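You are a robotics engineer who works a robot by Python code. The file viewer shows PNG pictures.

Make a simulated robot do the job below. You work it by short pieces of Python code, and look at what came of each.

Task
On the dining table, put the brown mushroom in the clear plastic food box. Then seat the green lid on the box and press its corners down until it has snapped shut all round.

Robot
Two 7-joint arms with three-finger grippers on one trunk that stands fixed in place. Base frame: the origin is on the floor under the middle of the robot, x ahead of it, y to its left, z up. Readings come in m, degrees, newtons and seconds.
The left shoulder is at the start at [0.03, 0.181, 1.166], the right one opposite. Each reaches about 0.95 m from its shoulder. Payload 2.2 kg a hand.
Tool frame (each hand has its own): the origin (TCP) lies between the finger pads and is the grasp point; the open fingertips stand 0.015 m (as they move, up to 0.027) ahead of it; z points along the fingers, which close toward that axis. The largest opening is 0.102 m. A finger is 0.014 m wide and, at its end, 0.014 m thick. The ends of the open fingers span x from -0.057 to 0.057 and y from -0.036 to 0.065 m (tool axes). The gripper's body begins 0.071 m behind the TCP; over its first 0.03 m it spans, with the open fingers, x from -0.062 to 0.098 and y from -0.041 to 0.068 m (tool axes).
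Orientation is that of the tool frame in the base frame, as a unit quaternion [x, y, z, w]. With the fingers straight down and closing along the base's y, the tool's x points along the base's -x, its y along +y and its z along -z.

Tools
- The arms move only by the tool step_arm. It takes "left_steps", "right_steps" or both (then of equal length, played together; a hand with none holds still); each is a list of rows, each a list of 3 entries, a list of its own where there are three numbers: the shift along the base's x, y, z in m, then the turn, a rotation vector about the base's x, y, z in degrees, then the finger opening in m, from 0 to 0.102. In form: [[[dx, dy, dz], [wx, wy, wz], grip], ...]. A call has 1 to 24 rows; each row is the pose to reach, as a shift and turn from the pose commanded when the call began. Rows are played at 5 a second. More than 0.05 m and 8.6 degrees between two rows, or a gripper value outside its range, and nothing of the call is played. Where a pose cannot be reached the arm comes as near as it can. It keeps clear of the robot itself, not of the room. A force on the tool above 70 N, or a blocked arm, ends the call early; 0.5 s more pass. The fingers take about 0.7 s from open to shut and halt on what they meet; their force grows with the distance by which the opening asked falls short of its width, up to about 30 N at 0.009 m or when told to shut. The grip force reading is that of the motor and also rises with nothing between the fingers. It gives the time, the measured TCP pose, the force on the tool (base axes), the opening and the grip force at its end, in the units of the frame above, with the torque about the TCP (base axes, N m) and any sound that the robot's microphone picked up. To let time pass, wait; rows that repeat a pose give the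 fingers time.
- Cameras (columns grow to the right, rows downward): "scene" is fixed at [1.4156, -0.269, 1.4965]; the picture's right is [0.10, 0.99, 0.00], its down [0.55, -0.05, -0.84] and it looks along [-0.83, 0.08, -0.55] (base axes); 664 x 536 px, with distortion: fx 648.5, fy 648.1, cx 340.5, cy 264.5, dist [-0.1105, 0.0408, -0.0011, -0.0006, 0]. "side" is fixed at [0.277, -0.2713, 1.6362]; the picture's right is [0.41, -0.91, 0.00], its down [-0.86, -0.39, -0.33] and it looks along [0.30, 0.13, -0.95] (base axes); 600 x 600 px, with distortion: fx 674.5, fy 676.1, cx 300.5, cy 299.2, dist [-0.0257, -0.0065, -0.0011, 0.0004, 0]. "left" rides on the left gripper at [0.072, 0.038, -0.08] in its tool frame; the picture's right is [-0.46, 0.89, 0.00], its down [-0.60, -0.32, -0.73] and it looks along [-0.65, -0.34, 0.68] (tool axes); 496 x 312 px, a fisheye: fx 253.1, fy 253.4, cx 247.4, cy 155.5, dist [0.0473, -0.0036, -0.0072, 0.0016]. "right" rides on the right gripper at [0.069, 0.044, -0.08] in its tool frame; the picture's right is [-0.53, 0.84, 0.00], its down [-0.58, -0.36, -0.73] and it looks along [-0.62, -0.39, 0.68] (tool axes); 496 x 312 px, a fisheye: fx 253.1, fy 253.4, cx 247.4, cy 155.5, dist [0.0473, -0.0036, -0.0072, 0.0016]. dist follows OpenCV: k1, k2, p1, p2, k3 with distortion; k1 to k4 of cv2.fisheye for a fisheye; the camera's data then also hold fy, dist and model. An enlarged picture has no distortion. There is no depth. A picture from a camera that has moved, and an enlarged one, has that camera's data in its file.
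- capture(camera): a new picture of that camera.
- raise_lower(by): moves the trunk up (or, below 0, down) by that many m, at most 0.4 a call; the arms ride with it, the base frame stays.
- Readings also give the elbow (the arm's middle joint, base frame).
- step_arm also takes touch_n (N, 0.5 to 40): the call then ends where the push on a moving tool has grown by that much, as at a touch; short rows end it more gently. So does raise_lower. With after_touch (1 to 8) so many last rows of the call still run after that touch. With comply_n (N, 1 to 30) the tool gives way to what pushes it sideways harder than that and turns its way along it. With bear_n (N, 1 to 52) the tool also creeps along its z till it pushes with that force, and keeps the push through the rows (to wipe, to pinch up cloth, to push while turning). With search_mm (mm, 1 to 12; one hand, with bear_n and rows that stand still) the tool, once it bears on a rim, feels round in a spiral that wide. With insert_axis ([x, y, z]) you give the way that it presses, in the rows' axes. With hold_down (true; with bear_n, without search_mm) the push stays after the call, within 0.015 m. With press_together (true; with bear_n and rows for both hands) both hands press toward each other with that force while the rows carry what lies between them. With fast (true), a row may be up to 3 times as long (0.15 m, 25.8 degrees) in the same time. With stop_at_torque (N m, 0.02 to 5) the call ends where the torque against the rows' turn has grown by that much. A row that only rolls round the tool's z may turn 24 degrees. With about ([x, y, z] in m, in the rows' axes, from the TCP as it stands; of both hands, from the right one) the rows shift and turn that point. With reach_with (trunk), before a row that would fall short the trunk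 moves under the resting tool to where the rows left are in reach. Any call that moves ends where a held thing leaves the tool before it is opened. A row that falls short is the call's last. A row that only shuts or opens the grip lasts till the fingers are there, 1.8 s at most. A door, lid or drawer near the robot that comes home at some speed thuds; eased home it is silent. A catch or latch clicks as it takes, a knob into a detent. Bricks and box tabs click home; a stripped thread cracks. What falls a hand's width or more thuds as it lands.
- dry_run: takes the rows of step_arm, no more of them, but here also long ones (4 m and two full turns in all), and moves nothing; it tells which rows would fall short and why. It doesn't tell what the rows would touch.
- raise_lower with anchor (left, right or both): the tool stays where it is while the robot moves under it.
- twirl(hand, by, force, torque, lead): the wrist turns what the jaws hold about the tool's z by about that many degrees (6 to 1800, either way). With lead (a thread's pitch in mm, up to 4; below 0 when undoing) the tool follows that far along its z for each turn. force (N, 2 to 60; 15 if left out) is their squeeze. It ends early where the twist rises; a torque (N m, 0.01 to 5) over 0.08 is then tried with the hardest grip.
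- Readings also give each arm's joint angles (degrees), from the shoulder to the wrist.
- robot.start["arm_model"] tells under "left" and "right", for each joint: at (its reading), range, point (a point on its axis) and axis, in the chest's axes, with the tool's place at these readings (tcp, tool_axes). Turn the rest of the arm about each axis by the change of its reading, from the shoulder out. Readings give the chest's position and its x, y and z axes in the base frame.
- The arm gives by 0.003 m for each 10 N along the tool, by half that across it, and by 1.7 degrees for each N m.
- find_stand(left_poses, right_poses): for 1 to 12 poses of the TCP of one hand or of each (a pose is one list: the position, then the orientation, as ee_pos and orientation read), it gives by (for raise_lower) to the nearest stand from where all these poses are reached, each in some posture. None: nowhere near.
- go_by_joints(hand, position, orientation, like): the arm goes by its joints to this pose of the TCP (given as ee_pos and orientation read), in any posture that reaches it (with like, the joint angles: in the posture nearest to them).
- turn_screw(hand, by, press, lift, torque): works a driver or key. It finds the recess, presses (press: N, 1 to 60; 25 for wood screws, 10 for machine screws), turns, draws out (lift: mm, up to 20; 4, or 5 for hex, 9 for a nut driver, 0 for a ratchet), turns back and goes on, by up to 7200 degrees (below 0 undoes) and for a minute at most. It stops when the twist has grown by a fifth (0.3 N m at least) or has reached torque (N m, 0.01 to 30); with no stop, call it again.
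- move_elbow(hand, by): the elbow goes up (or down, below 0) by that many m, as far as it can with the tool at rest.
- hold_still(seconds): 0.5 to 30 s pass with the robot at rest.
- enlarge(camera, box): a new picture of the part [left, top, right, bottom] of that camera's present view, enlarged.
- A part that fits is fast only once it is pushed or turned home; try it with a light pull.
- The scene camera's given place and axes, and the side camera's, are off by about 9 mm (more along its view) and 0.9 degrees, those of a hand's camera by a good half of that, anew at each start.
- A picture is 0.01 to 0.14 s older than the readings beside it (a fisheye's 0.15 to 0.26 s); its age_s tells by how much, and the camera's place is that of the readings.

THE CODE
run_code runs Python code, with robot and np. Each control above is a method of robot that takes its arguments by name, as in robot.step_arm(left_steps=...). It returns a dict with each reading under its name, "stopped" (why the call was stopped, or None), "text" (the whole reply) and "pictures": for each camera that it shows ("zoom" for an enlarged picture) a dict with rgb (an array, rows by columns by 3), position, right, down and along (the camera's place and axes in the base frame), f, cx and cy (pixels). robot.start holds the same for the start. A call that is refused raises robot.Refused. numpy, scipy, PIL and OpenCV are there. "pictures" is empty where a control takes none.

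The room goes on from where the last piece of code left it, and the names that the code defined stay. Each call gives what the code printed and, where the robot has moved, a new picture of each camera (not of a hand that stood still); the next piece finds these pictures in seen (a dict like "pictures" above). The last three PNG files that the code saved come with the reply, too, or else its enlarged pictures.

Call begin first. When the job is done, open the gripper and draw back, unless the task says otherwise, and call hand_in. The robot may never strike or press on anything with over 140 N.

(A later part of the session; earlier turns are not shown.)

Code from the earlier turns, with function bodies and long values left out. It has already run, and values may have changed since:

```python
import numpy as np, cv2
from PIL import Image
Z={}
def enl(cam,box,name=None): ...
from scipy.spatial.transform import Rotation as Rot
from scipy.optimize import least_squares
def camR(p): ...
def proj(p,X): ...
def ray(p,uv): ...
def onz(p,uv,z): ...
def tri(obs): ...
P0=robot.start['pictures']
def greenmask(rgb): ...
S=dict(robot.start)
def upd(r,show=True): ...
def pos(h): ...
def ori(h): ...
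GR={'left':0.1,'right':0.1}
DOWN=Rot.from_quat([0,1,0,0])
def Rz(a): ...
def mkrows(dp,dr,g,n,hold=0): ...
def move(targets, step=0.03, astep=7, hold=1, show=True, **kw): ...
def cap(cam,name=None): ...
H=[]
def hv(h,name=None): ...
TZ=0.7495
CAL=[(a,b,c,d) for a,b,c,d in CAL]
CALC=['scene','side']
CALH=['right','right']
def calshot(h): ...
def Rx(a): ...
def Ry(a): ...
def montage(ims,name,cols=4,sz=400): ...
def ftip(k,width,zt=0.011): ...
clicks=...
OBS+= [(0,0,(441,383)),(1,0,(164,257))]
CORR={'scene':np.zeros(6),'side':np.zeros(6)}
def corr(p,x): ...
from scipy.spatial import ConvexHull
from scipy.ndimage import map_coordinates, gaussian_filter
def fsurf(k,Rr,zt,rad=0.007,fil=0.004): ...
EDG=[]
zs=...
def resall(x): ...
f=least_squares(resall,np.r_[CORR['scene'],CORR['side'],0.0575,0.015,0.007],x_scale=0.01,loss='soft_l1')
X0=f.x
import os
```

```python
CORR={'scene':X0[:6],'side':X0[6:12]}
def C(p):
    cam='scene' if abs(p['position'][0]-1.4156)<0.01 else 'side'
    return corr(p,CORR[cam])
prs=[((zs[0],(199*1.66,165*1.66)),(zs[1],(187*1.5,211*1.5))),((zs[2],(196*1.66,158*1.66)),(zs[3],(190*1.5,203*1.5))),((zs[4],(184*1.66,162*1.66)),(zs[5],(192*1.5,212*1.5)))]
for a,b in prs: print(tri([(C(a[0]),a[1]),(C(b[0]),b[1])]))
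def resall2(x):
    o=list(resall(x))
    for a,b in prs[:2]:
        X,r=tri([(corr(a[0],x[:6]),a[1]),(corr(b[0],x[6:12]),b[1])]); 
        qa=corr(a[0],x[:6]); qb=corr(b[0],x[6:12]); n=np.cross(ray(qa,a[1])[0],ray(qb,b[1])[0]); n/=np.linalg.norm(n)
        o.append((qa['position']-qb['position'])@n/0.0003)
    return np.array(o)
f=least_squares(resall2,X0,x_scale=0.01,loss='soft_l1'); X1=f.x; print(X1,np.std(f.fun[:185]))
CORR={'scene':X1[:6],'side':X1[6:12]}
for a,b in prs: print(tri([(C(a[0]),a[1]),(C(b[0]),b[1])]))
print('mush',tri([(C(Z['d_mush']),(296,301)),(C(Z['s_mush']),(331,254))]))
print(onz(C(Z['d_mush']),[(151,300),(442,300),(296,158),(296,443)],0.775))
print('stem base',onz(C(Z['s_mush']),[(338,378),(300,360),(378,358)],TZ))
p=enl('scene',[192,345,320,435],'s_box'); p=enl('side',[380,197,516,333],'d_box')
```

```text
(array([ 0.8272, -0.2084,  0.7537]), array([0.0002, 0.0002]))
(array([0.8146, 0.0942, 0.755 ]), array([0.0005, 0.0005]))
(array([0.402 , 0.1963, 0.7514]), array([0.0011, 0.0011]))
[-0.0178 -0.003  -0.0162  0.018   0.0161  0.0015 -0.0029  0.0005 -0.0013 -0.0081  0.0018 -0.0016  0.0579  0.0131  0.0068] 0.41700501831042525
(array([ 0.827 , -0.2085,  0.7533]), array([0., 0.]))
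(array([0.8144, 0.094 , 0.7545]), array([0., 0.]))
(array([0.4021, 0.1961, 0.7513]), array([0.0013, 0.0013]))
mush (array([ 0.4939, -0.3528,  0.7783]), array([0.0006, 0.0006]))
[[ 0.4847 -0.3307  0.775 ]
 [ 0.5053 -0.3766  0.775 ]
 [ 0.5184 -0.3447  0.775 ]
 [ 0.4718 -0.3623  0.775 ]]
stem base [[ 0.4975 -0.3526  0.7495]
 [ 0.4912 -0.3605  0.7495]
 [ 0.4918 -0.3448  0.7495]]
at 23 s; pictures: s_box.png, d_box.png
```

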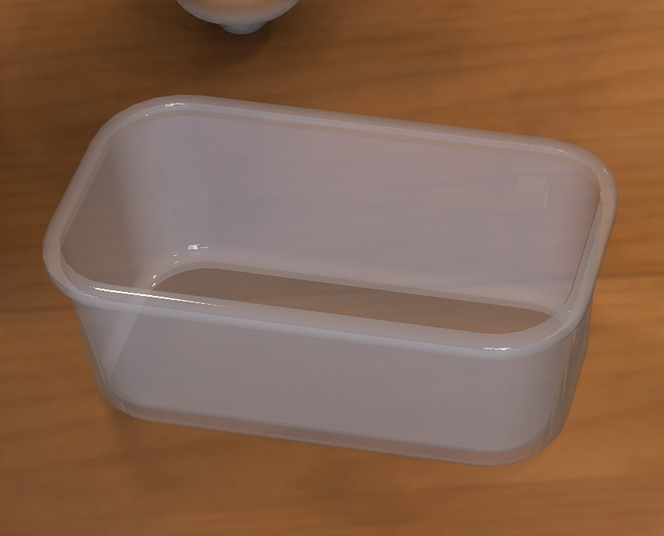

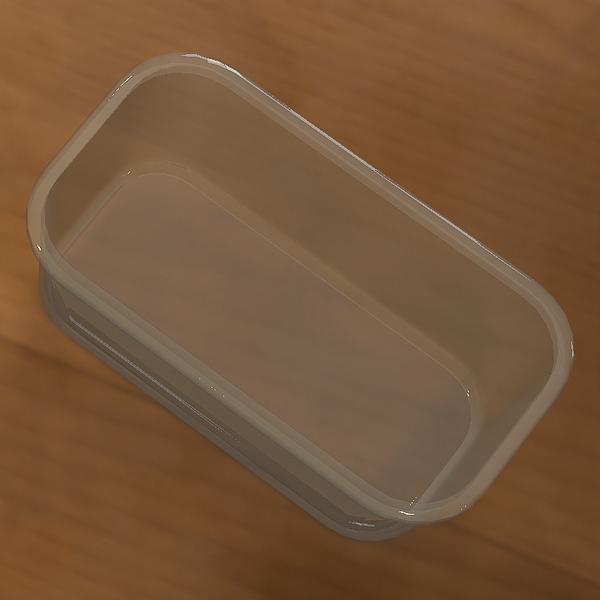

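```python
def rrect(L,W,r,n=10):
    P=[]
    for k,(sx,sy) in enumerate([(1,1),(-1,1),(-1,-1),(1,-1)]):
        t=np.linspace(0,np.pi/2,n)+k*np.pi/2
        P.append(np.c_[sx*(L/2-r)+r*np.cos(t),sy*(W/2-r)+r*np.sin(t)])
    return np.vstack(P)
def place(P,x,y,yaw,z):
    c,s=np.cos(np.radians(yaw)),np.sin(np.radians(yaw))
    return np.c_[x+c*P[:,0]-s*P[:,1],y+s*P[:,0]+c*P[:,1],np.full(len(P),z)]
def polyd(U,pts):
    # signed distance of pts to convex hull of U
    h=ConvexHull(U); return (np.array(pts)@h.equations[:,:2].T+h.equations[:,2]).max(1)
def bead(x,y,yaw,z,L,W,r,b=0.0018):
    return np.vstack([place(rrect(L-2*b*(1-np.cos(t)),W-2*b*(1-np.cos(t)),r-b*(1-np.cos(t))),x,y,yaw,z+b*np.sin(t)) for t in np.linspace(-np.pi/2,np.pi/2,9)])
qs,qd=C(Z['s_box']),C(Z['d_box'])
ps=[(43,255),(52,218),(70,182),(100,128),(130,104),(175,95),(250,103),(350,114),(450,126),(545,137),(590,150),(612,175),(619,200),(610,237),(598,270),(585,313),(560,342),(515,358),(400,346),(300,334),(200,322),(100,309),(60,289)]
pd=[(26,222),(36,184),(70,140),(120,80),(150,59),(190,53),(230,66),(300,114),(400,184),(520,269),(555,300),(574,350),(562,390),(520,447),(475,502),(450,518),(410,522),(370,506),(300,460),(200,392),(100,320),(45,272),(31,250)]
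def fb(x):
    B=bead(*x); return np.r_[polyd(proj(qs,B),ps),polyd(proj(qd,B),pd)]
f=least_squares(fb,[0.66,-0.32,74.4,0.805,0.163,0.093,0.02],x_scale=[.01,.01,1,.01,.01,.01,.01],loss='soft_l1'); print(f.x,f.fun.round(1)); BOX=f.x
def overlay(p,curves,name,sc=1.5):
    im=cv2.resize(p['rgb'],None,fx=sc,fy=sc,interpolation=cv2.INTER_CUBIC).copy()
    for X,col in curves:
        U=(proj(p,X)+0.5)*sc-0.5
        cv2.polylines(im,[np.round(U*16).astype(np.int32)],True,col,1,cv2.LINE_AA,4)
    Image.fromarray(im).save(name+'.png')
bx,by,byaw,bz,bL,bW,br=BOX
cv=[(place(rrect(bL,bW,br),bx,by,byaw,bz),(255,0,0)),(place(rrect(bL-0.018,bW-0.018,br-0.006),bx,by,byaw,0.752),(0,255,255))]
overlay(qs,cv,'o1'); overlay(qd,cv,'o2')
```

```text
[ 0.6596 -0.3169 75.2946  0.8093  0.1621  0.092   0.0267] [-2.5  0.1  0.1  0.6  3.2  0.9 -0.9  0.1  0.   0.4  2.1  0.1  1.3  1.7 -0.6  0.3  2.9  2.1 -0.8  0.1  0.9  1.1 -1.4 -1.3 -1.9 -1.1 -0.8 -0.1  0.6  0.1  0.1
 -0.2 -1.2 -1.5  0.8  0.5  0.5 -0.8  0.2 -0.9 -4.1 -1.   2.7  3.1 -0.6 -0.2]
at 23 s; pictures: o1.png, o2.png
```

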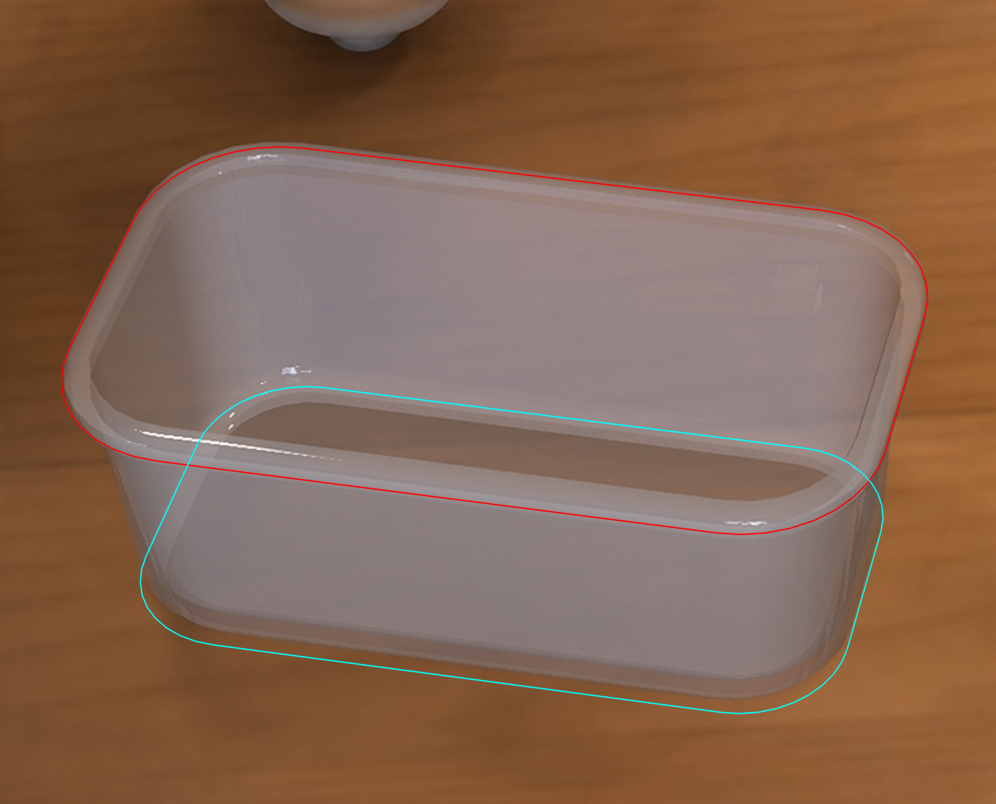

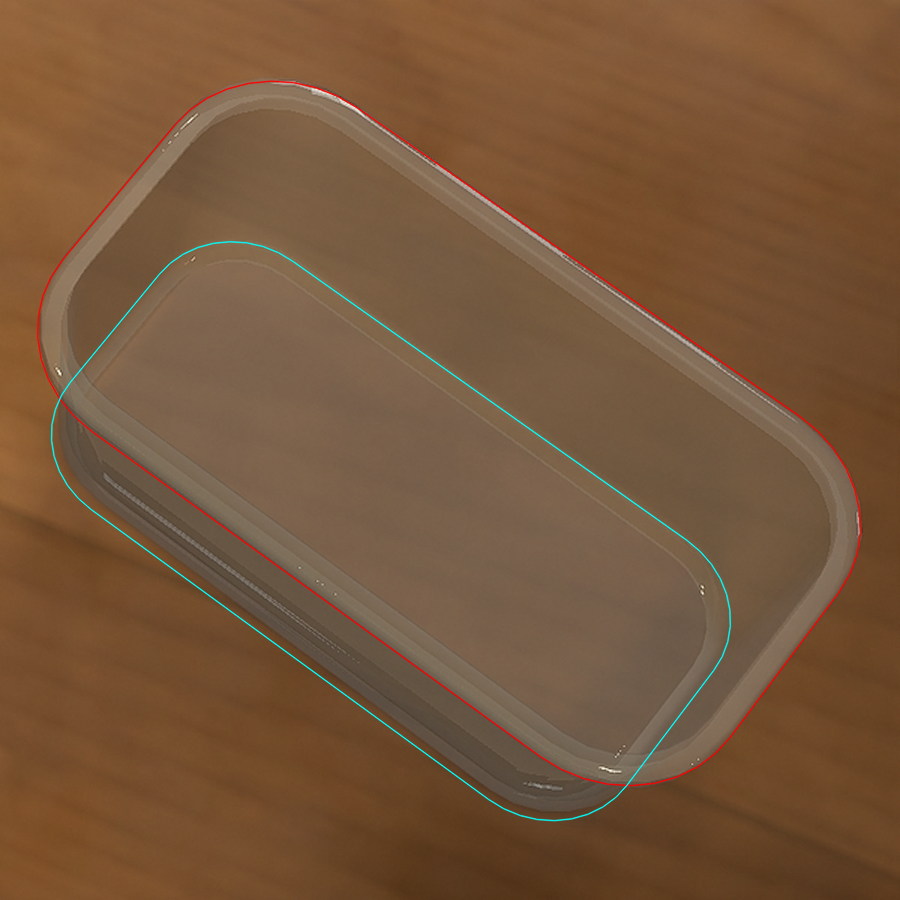

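```python
RM=Rz(15.3)*DOWN
MU=np.array([0.4943,-0.353])
move({'right':([*MU,0.88],RM,0.075)},show=False,hold=2)
move({'right':([*MU,0.83],RM,0.075)},show=False,hold=2)
r=move({'right':([*MU,0.793],RM,0.075)},step=0.005,hold=2,touch_n=4)
p=enl('scene',[190,280,290,365],'s1')
q=C(p); print(proj(q,[*MU,0.778]))
```

```text
clock: 27.9 | left_ee_pos: [0.5905, 0.0093, 1.1221] | left_orientation: [0.001, 1.0, 0.001, 0.0] | left_force: [0.4, 0.5, -0.3] | left_mean force: [0.27, -0.12, -0.19] | left_wrist_torque: [-0.01, 0.01, -0.02] | left_gripper_width: 0.0999 | left_grip_force: 0.1 | right_ee_pos: [0.4927, -0.3521, 0.7939] | right_orientation: [-0.131, 0.991, 0.0, 0.001] | right_force: [0.6, 0.6, 0.2] | right_mean force: [0.3, -0.53, -0.6] | right_wrist_torque: [0.0, -0.02, 0.0] | right_gripper_width: 0.0726 | right_grip_force: 0.1 | right joints allow a turn about the tool's z of: [180.0, -170.0] | heard: thud
[[313.4018 321.8858]]
at 28 s; pictures: scene, right, side, s1.png
```

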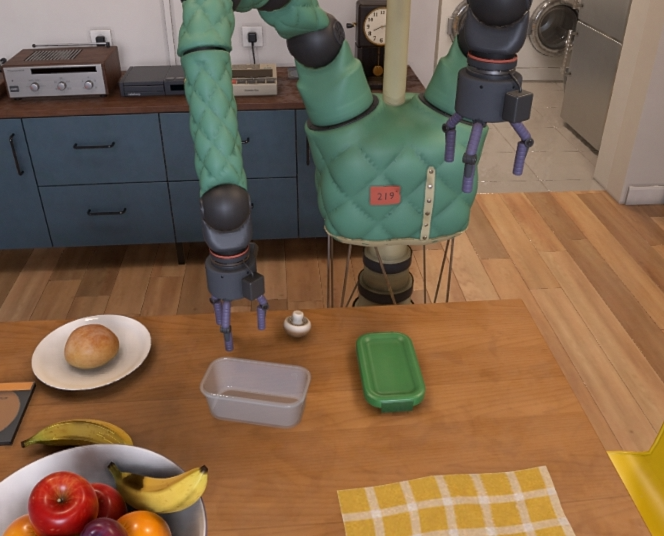

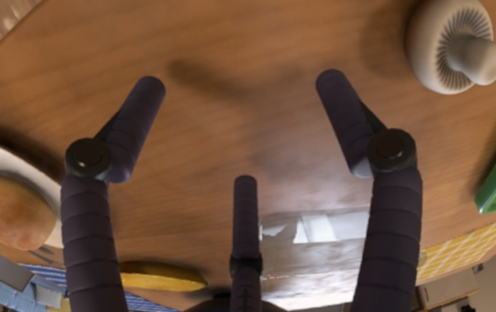

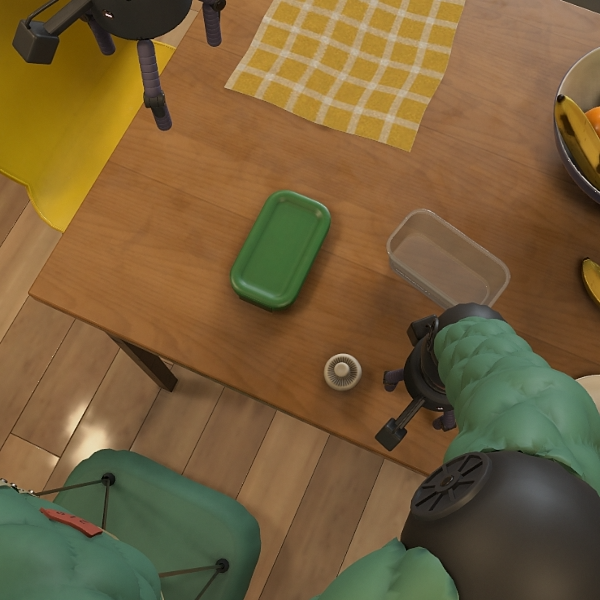

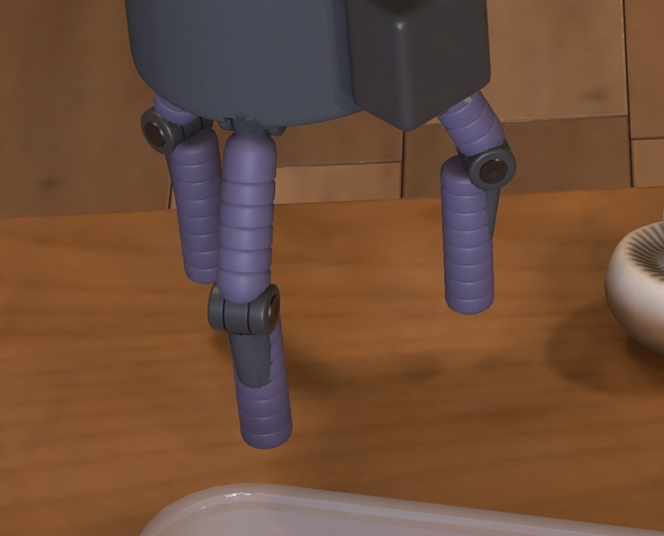

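```python
move({'right':([*MU,0.88],RM,0.075)},show=False,hold=1)
pa=enl('side',[313,342,373,402],'d_mush')
upd(robot.hold_still(seconds=2))
pb=enl('side',[313,342,373,402],'d_mush')
print(np.abs(pa['rgb'].astype(float)-pb['rgb']).mean())
pc=enl('scene',[268,298,328,348],'s_mush')
montage([pa['rgb'],pb['rgb']],'m1',cols=2,sz=600)
```

```text
clock: 31.2 | left_ee_pos: [0.5905, 0.0093, 1.1221] | left_orientation: [0.001, 1.0, 0.001, 0.0] | left_force: [-0.2, 1.0, -0.4] | left_mean force: [-0.07, 0.21, -0.16] | left_wrist_torque: [-0.02, 0.01, -0.01] | left_gripper_width: 0.0999 | left_grip_force: 0.1 | right_ee_pos: [0.493, -0.3547, 0.8788] | right_orientation: [-0.135, 0.991, 0.0, -0.003] | right_force: [-0.4, -0.2, 0.6] | right_mean force: [0.16, 0.05, -0.06] | right_wrist_torque: [-0.01, -0.01, 0.0] | right_gripper_width: 0.0726 | right_grip_force: 0.0
1.569087962962963
at 31 s; pictures: scene, right, side, d_mush.png, s_mush.png, m1.png
```

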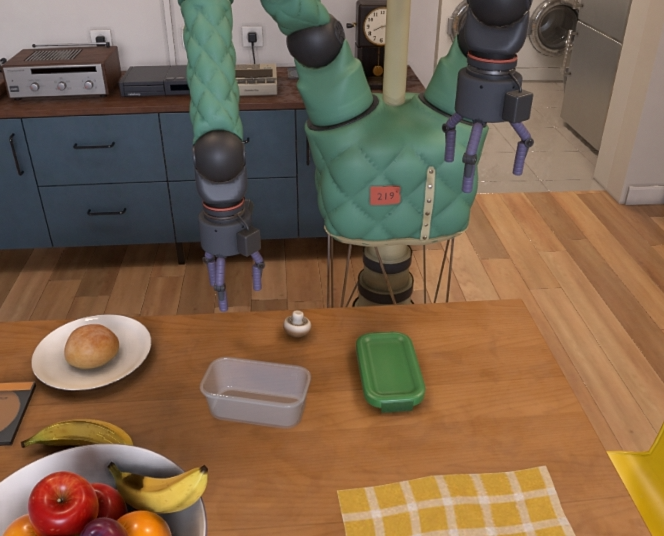

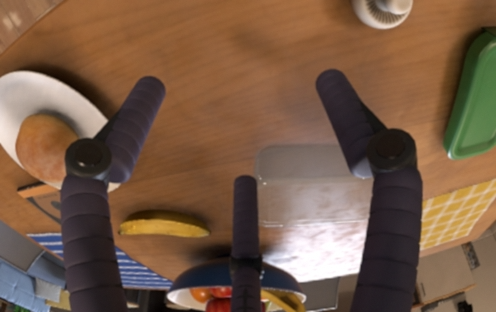

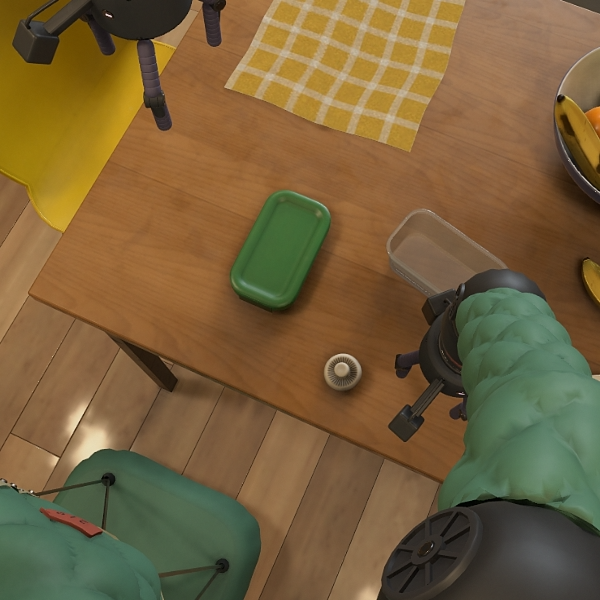

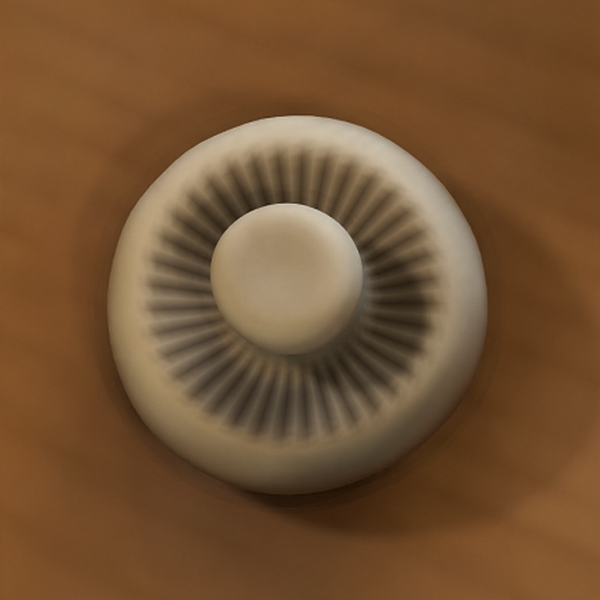

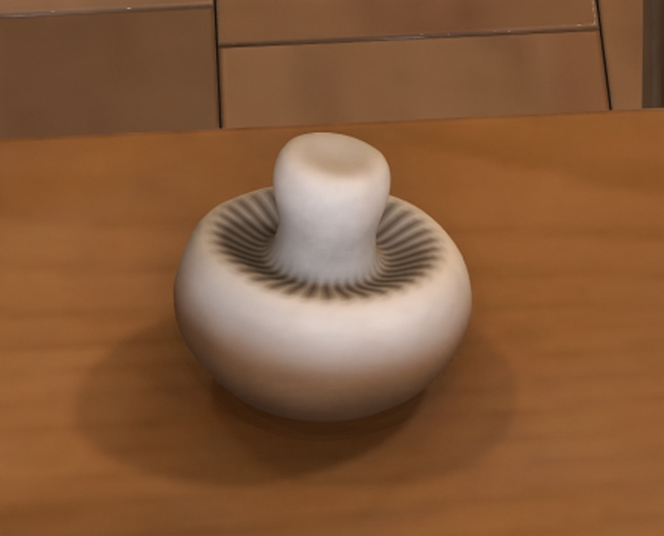

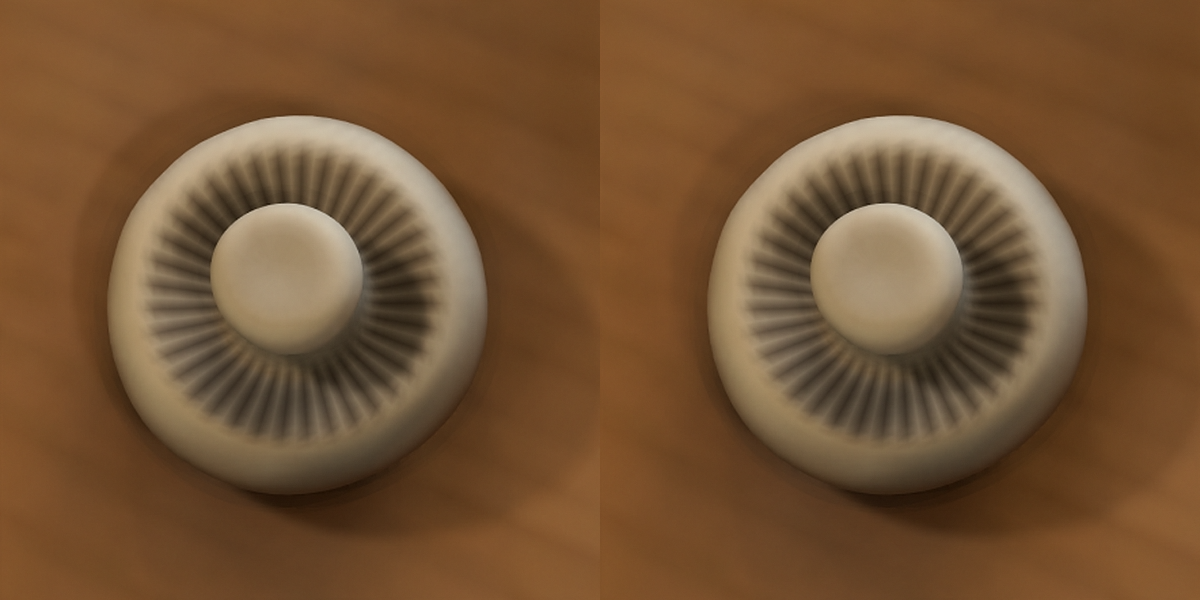

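```python
qd,qs=C(pb),C(pc)
print('stem top',tri([(qd,(285,270)),(qs,(334,153))]))
print('cap',tri([(qd,(297,305)),(qs,(323,300))]))
print('gill ring',tri([(qd,(294,293)),(qs,(327,243))]))
print(onz(qd,[(211,278),(363,278)],0.793))
ST=tri([(qd,(287,279)),(qs,(331,190))])[0]; print(ST)
move({'right':([ST[0],ST[1],0.87],RM,0.075)},hold=2)
move({'right':([ST[0],ST[1],0.835],RM,0.075)},step=0.005,hold=2,touch_n=3)
p=enl('scene',[250,255,350,345],'s1')
```

```text
stem top (array([ 0.4715, -0.2451,  0.7966]), array([0.0005, 0.0005]))
cap (array([ 0.4745, -0.2475,  0.7684]), array([0.0005, 0.0005]))
gill ring (array([ 0.4732, -0.2467,  0.7793]), array([0.0006, 0.0006]))
[[ 0.4675 -0.2373  0.793 ]
 [ 0.4754 -0.2549  0.793 ]]
[ 0.4722 -0.2456  0.7895]
clock: 32.6 | left_ee_pos: [0.5905, 0.0093, 1.1224] | left_orientation: [0.001, 1.0, 0.001, 0.0] | left_force: [-0.5, -0.5, -0.6] | left_mean force: [-0.15, 0.08, 0.23] | left_wrist_torque: [0.0, 0.0, -0.03] | left_gripper_width: 0.0999 | left_grip_force: 0.0 | right_ee_pos: [0.4719, -0.2457, 0.871] | right_orientation: [-0.13, 0.992, -0.001, 0.002] | right_force: [-0.1, 0.3, 0.2] | right_mean force: [-0.07, 0.36, -0.16] | right_wrist_torque: [0.0, 0.0, -0.03] | right_gripper_width: 0.0726 | right_grip_force: 0.0 | right joints allow a turn about the tool's z of: [170.0, -190.0]
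clock: 34.7 | left_ee_pos: [0.5905, 0.0095, 1.1221] | left_orientation: [0.001, 1.0, 0.001, 0.0] | left_force: [0.1, -0.8, 0.2] | left_mean force: [0.12, -0.07, 0.38] | left_wrist_torque: [-0.01, -0.01, -0.01] | left_gripper_width: 0.0999 | left_grip_force: 0.1 | right_ee_pos: [0.4729, -0.2453, 0.8346] | right_orientation: [-0.133, 0.991, -0.001, 0.0] | right_force: [-0.4, -0.3, -0.6] | right_mean force: [-0.2, 0.2, 0.25] | right_wrist_torque: [0.0, 0.01, 0.02] | right_gripper_width: 0.0726 | right_grip_force: 0.0 | right joints allow a turn about the tool's z of: [170.0, -190.0]
at 35 s; pictures: scene, right, side, s1.png
```

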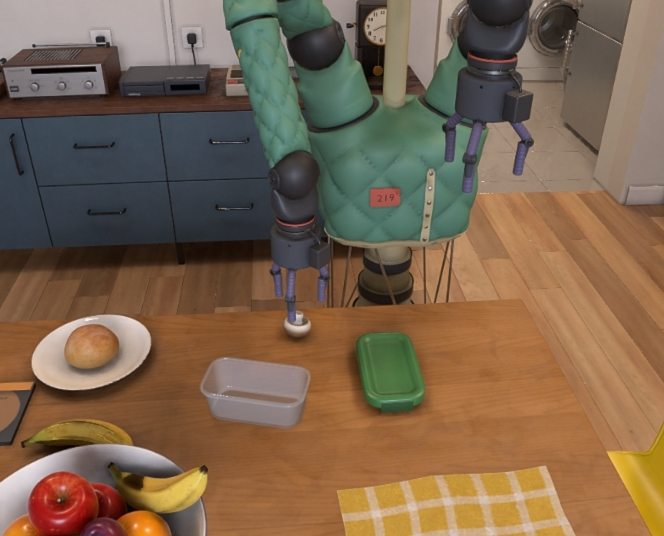

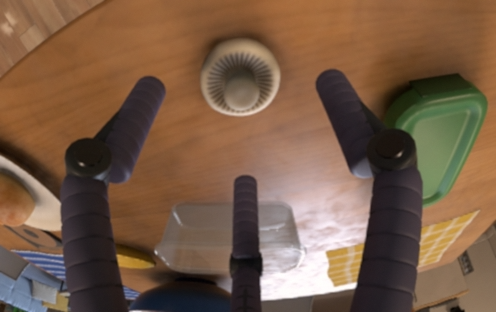

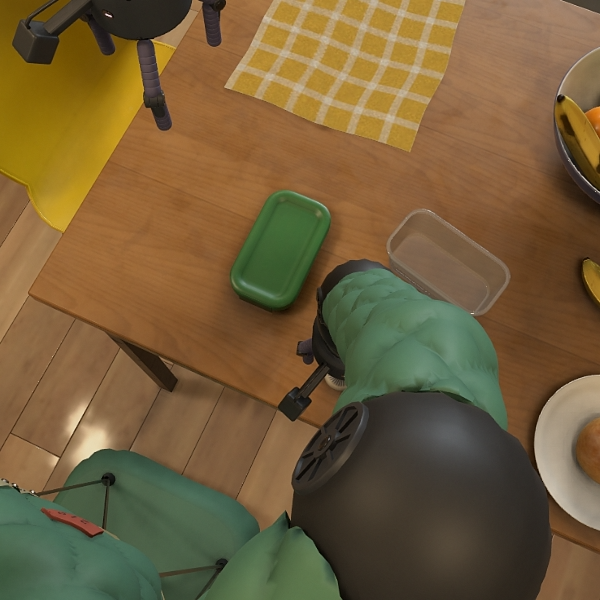

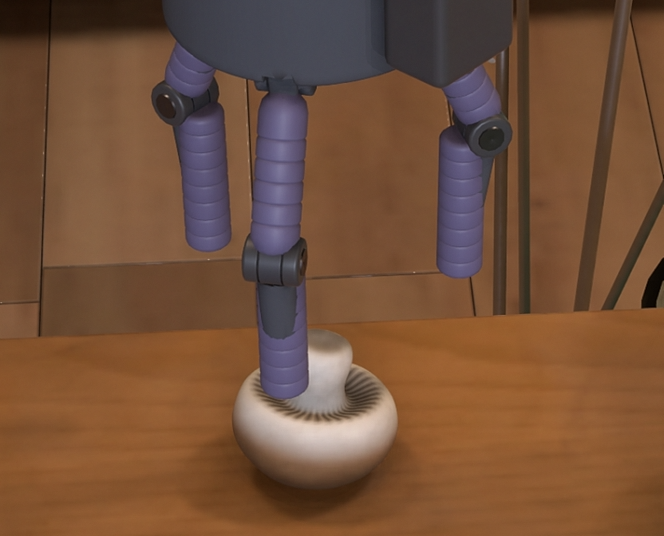

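```python
MU=np.array([0.4742,-0.2472])
move({'right':([*MU,0.787],RM,0.075)},step=0.004,hold=2,touch_n=2)
p=enl('scene',[250,265,350,355],'s1')
```

```text
clock: 37.8 | left_ee_pos: [0.5905, 0.0095, 1.1221] | left_orientation: [0.001, 1.0, 0.001, 0.0] | left_force: [0.3, -0.1, 0.2] | left_mean force: [-0.05, 0.07, 0.2] | left_wrist_torque: [0.0, 0.0, -0.01] | left_gripper_width: 0.0999 | left_grip_force: 0.1 | right_ee_pos: [0.4746, -0.246, 0.7873] | right_orientation: [-0.133, 0.991, -0.001, 0.001] | right_force: [-0.7, 0.1, 0.0] | right_mean force: [0.14, -0.07, 0.03] | right_wrist_torque: [0.05, -0.03, 0.0] | right_gripper_width: 0.0726 | right_grip_force: 0.1 | right joints allow a turn about the tool's z of: [170.0, -200.0]
at 38 s; pictures: scene, right, side, s1.png
```

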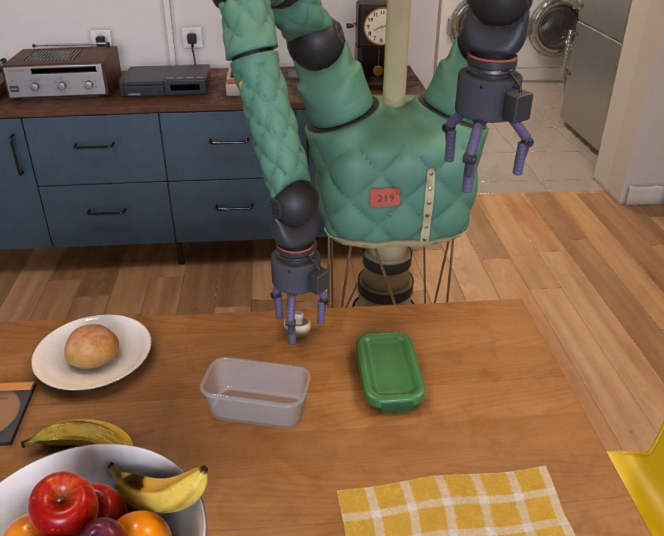

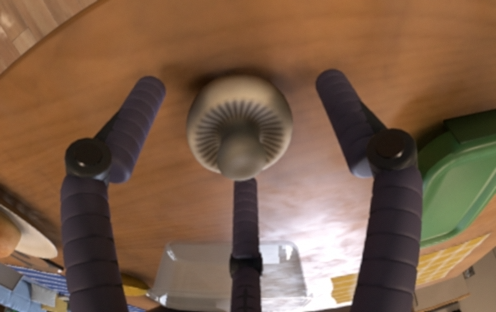

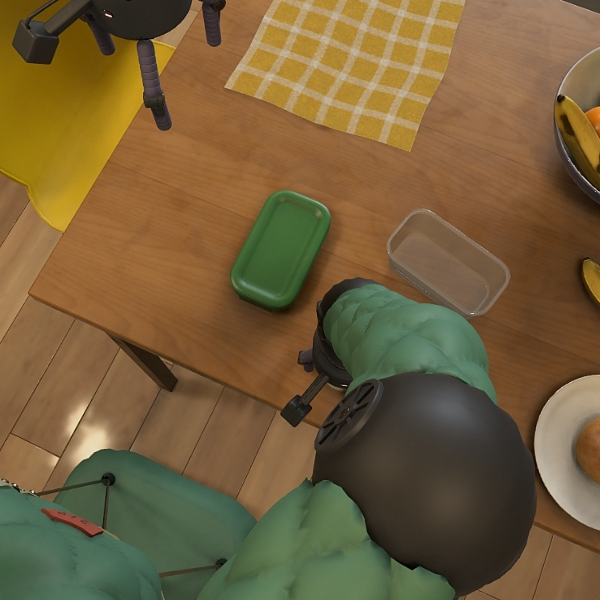

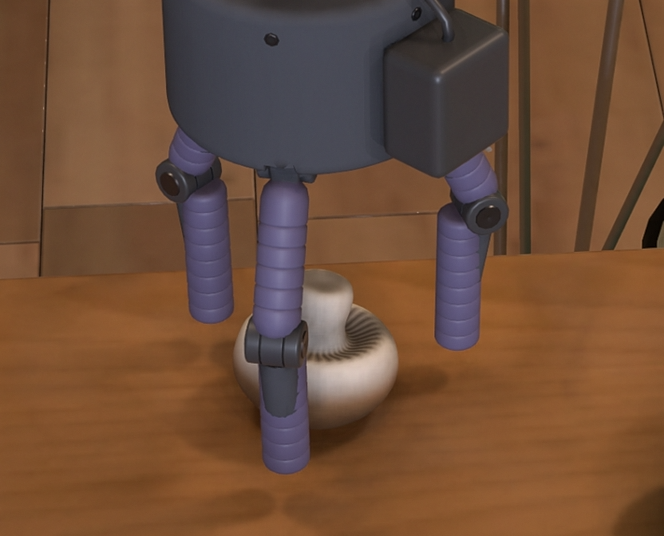

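```python
def grip(h,g,n=3,show=False):
    GR[h]=g
    r=upd(robot.step_arm(**{h+'_steps':[[[0,0,0],[0,0,0],g]]*n}),show)
    print(h,'asked',g,'width',S[h+'_gripper_width'],'gf',S[h+'_grip_force'],'F',r.get(h+'_mean force'),r['stopped'],[l for l in r['text'].split('\n') if 'heard' in l])
    return r
for g in [0.062,0.055,0.051,0.047]:
    grip('right',g)
    if S['right_grip_force']>5: break
p=enl('scene',[250,265,350,355],'s1')
```

```text
right asked 0.062 width 0.0596 gf 0.0 F [-0.2, -0.11, 0.27] None []
right asked 0.055 width 0.053 gf 0.0 F [-0.1, 0.23, 0.09] None []
right asked 0.051 width 0.0489 gf 0.1 F [-0.17, -0.13, -0.07] None []
right asked 0.047 width 0.0447 gf 1.4 F [-0.03, 0.08, 0.14] None []
at 43 s; pictures: scene, right, side, s1.png
```

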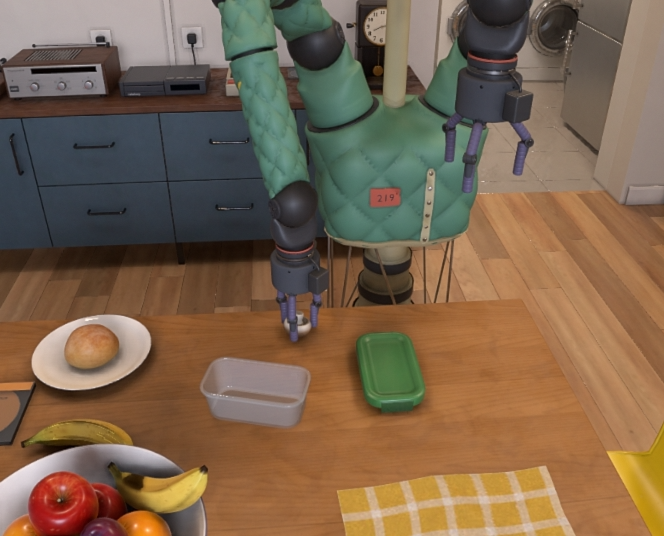

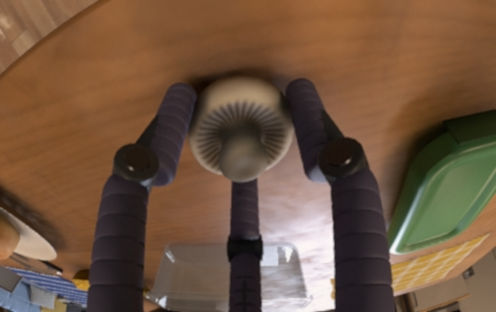

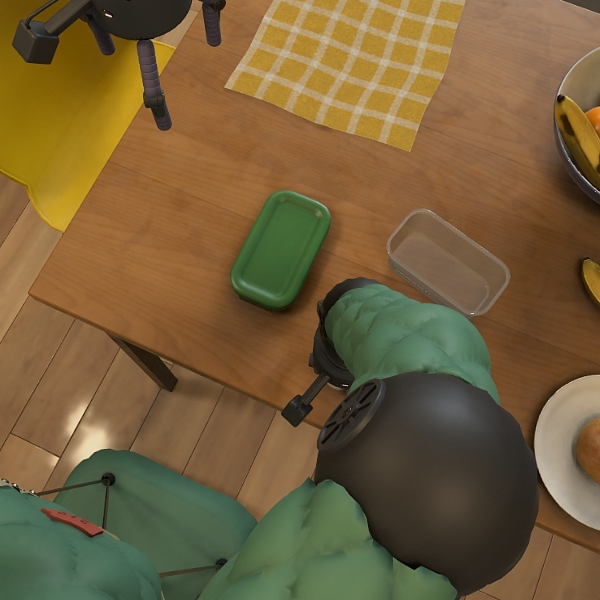

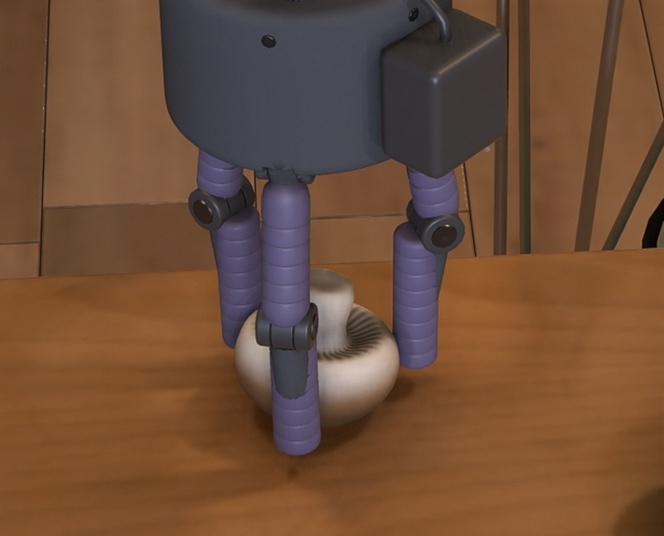

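```python
grip('right',0.0438)
move({'right':([*MU,0.81],RM,None)},step=0.008,hold=1)
move({'right':([*MU,0.87],RM,None)},step=0.015,hold=1,show=False)
ul=np.array([np.cos(np.radians(byaw)),np.sin(np.radians(byaw))]); uw=np.array([ul[1],-ul[0]])
TB=np.array([bx,by])-0.0062*uw
move({'right':([*TB,0.87],RM,None)},step=0.02,hold=2)
p=enl('scene',[180,290,330,435],'s1')
```

```text
right asked 0.0438 width 0.0436 gf 7.7 F [0.17, 0.23, -0.23] None []
clock: 44.7 | left_ee_pos: [0.5905, 0.0095, 1.1221] | left_orientation: [0.001, 1.0, 0.001, 0.0] | left_force: [0.4, -0.2, -0.8] | left_wrist_torque: [-0.04, 0.0, -0.02] | left_gripper_width: 0.0999 | left_grip_force: 0.1 | right_ee_pos: [0.4751, -0.2472, 0.8082] | right_orientation: [-0.134, 0.991, -0.002, 0.001] | right_force: [-0.5, 0.5, 0.0] | right_wrist_torque: [0.01, 0.02, -0.03] | right_gripper_width: 0.0436 | right_grip_force: 7.2 | right joints allow a turn about the tool's z of: [170.0, -190.0]
clock: 49.0 | left_ee_pos: [0.5905, 0.0094, 1.1221] | left_orientation: [0.001, 1.0, 0.001, 0.0] | left_force: [-0.8, -0.3, -0.6] | left_mean force: [-0.34, 0.47, 0.15] | left_wrist_torque: [0.0, 0.0, 0.04] | left_gripper_width: 0.0999 | left_grip_force: 0.1 | right_ee_pos: [0.6524, -0.3143, 0.8719] | right_orientation: [-0.132, 0.991, 0.0, -0.001] | right_force: [-0.2, -0.7, 1.2] | right_mean force: [0.12, -0.2, -0.06] | right_wrist_torque: [-0.01, -0.02, -0.01] | right_gripper_width: 0.0436 | right_grip_force: 7.2 | right joints allow a turn about the tool's z of: [180.0, -160.0]
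at 49 s; pictures: scene, right, side, s1.png
```

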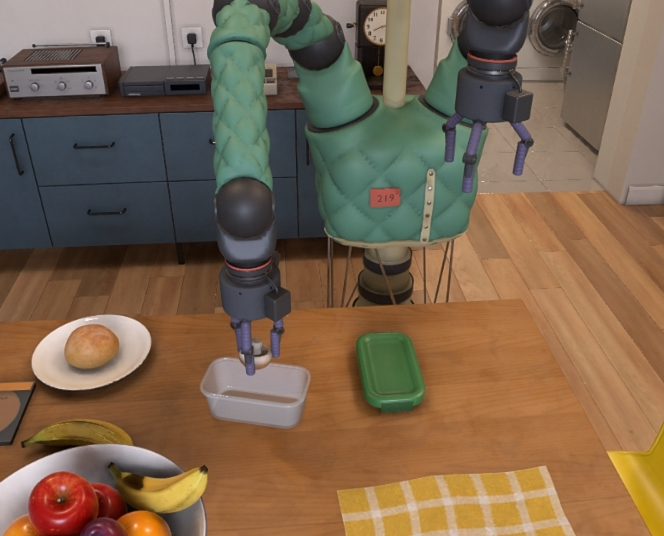

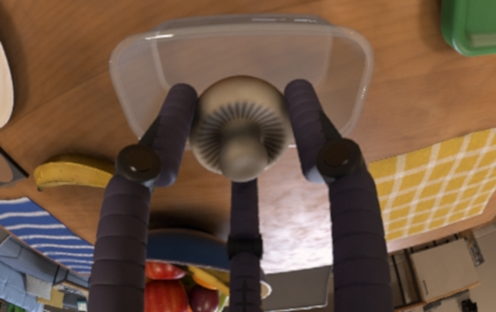

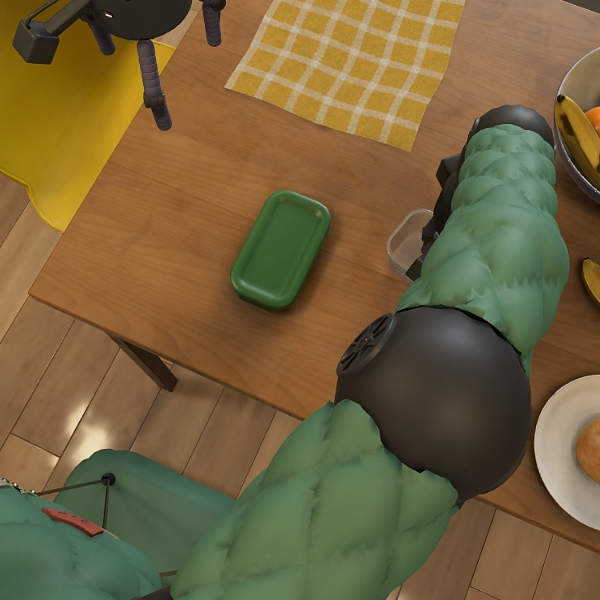

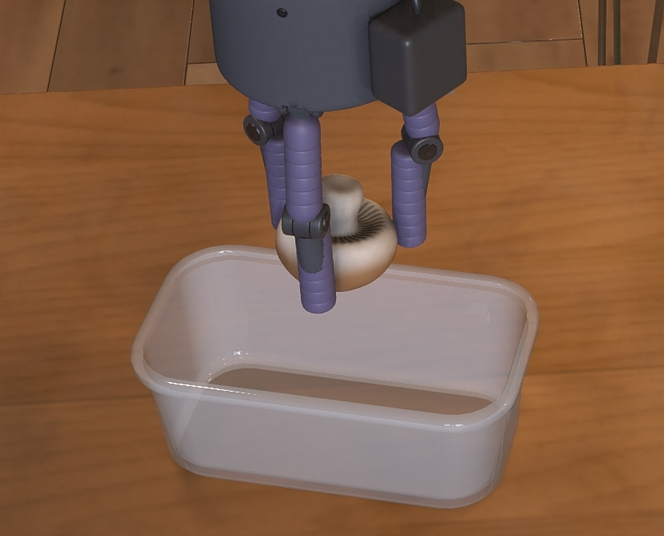

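```python
move({'right':([*TB,0.825],RM,None)},step=0.01,hold=2,show=False,touch_n=2); print(pos('right'),TB,S['stopped'])
move({'right':([*TB,0.788],RM,None)},step=0.002,hold=1,touch_n=1.5)
p=enl('scene',[180,310,330,435],'s1')
```

```text
[ 0.653  -0.3168  0.8234] [ 0.6536 -0.3153] None
clock: 55.9 | left_ee_pos: [0.5906, 0.0093, 1.122] | left_orientation: [0.001, 1.0, 0.001, 0.0] | left_force: [0.7, 0.1, 1.1] | left_wrist_torque: [-0.01, -0.02, 0.01] | left_gripper_width: 0.0999 | left_grip_force: 0.1 | right_ee_pos: [0.6555, -0.3139, 0.7907] | right_orientation: [-0.137, 0.991, 0.0, -0.001] | right_force: [-0.1, -0.3, -0.2] | right_wrist_torque: [-0.01, -0.02, -0.01] | right_gripper_width: 0.0436 | right_grip_force: 7.8 | right joints allow a turn about the tool's z of: [190.0, -160.0] | stopped in row 19 (right hand): the force on the tool changed by as much as was asked; the commanded pose now lies on the row's line, as far along as the tool got
at 56 s; pictures: scene, right, side, s1.png
```

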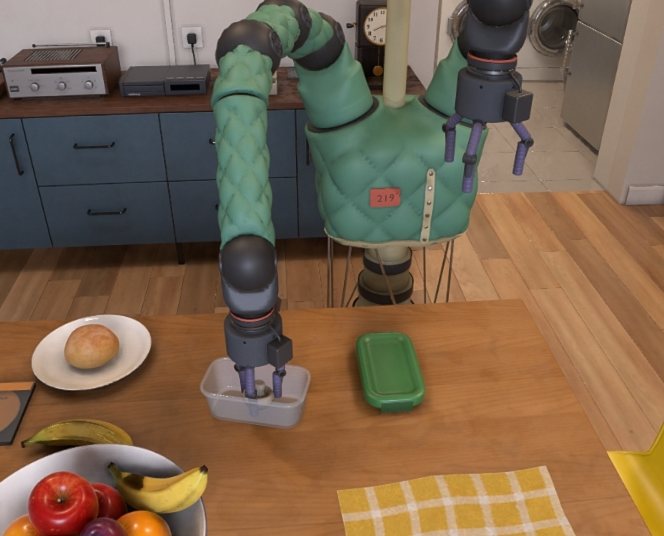

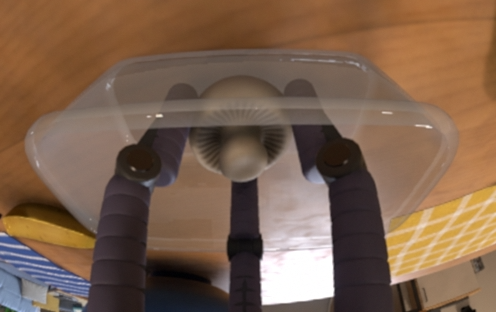

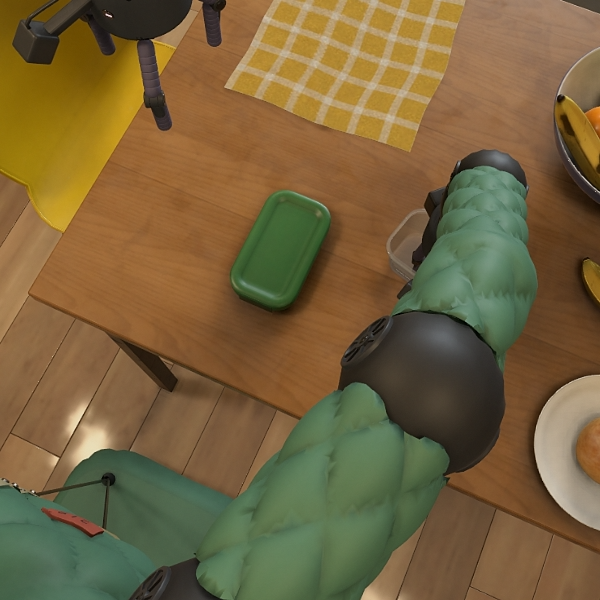

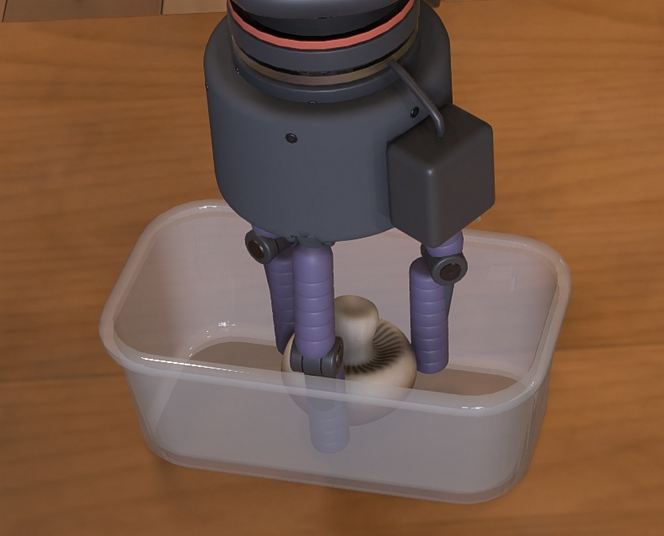

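```python
d=np.r_[-0.0025*uw,0]
GR['right']=0.053
rows=[[list(d*0.3),[0,0,0],0.053],[list(d*0.7),[0,0,0],0.053],[list(d),[0,0,0],0.053],[list(d),[0,0,0],0.053],[list(d),[0,0,0],0.053]]
upd(robot.step_arm(right_steps=rows))
move({'right':(pos('right')+[0,0,0.04],None,None)},step=0.005,hold=0,show=False)
move({'right':(pos('right')+[0,0,0.07],None,None)},step=0.02,hold=0,show=False)
move({'right':([0.50,-0.45,0.92],Rx(25)*DOWN,None)},step=0.025,hold=2)
p=enl('scene',[192,345,320,435],'s_box2'); p=enl('side',[380,197,516,333],'d_box2')
```

```text
clock: 57.2 | left_ee_pos: [0.5906, 0.0094, 1.1221] | left_orientation: [0.001, 1.0, 0.001, 0.0] | left_force: [-0.4, -0.3, -0.4] | left_mean force: [-0.36, 0.12, 0.56] | left_wrist_torque: [0.02, 0.01, 0.02] | left_gripper_width: 0.0999 | left_grip_force: 0.0 | right_ee_pos: [0.6525, -0.3129, 0.7896] | right_orientation: [-0.137, 0.991, 0.001, -0.001] | right_force: [1.4, 0.2, -0.2] | right_mean force: [0.2, -0.27, 0.02] | right_wrist_torque: [-0.04, 0.02, 0.0] | right_gripper_width: 0.0508 | right_grip_force: 0.4 | right joints allow a turn about the tool's z of: [190.0, -160.0]
clock: 63.4 | left_ee_pos: [0.5908, 0.0097, 1.1219] | left_orientation: [0.0, 1.0, 0.001, 0.0] | left_force: [0.0, 0.6, -0.3] | left_mean force: [0.32, 0.4, 0.48] | left_wrist_torque: [0.02, -0.01, 0.03] | left_gripper_width: 0.0999 | left_grip_force: 0.0 | right_ee_pos: [0.501, -0.4481, 0.9211] | right_orientation: [0.001, 0.977, 0.214, 0.0] | right_force: [0.7, 0.1, 0.0] | right_mean force: [-0.58, 0.18, 0.63] | right_wrist_torque: [0.01, 0.02, -0.03] | right_gripper_width: 0.0508 | right_grip_force: 0.0 | right joints allow a turn about the tool's z of: [210.0, -130.0]
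at 63 s; pictures: scene, right, side, s_box2.png, d_box2.png
```

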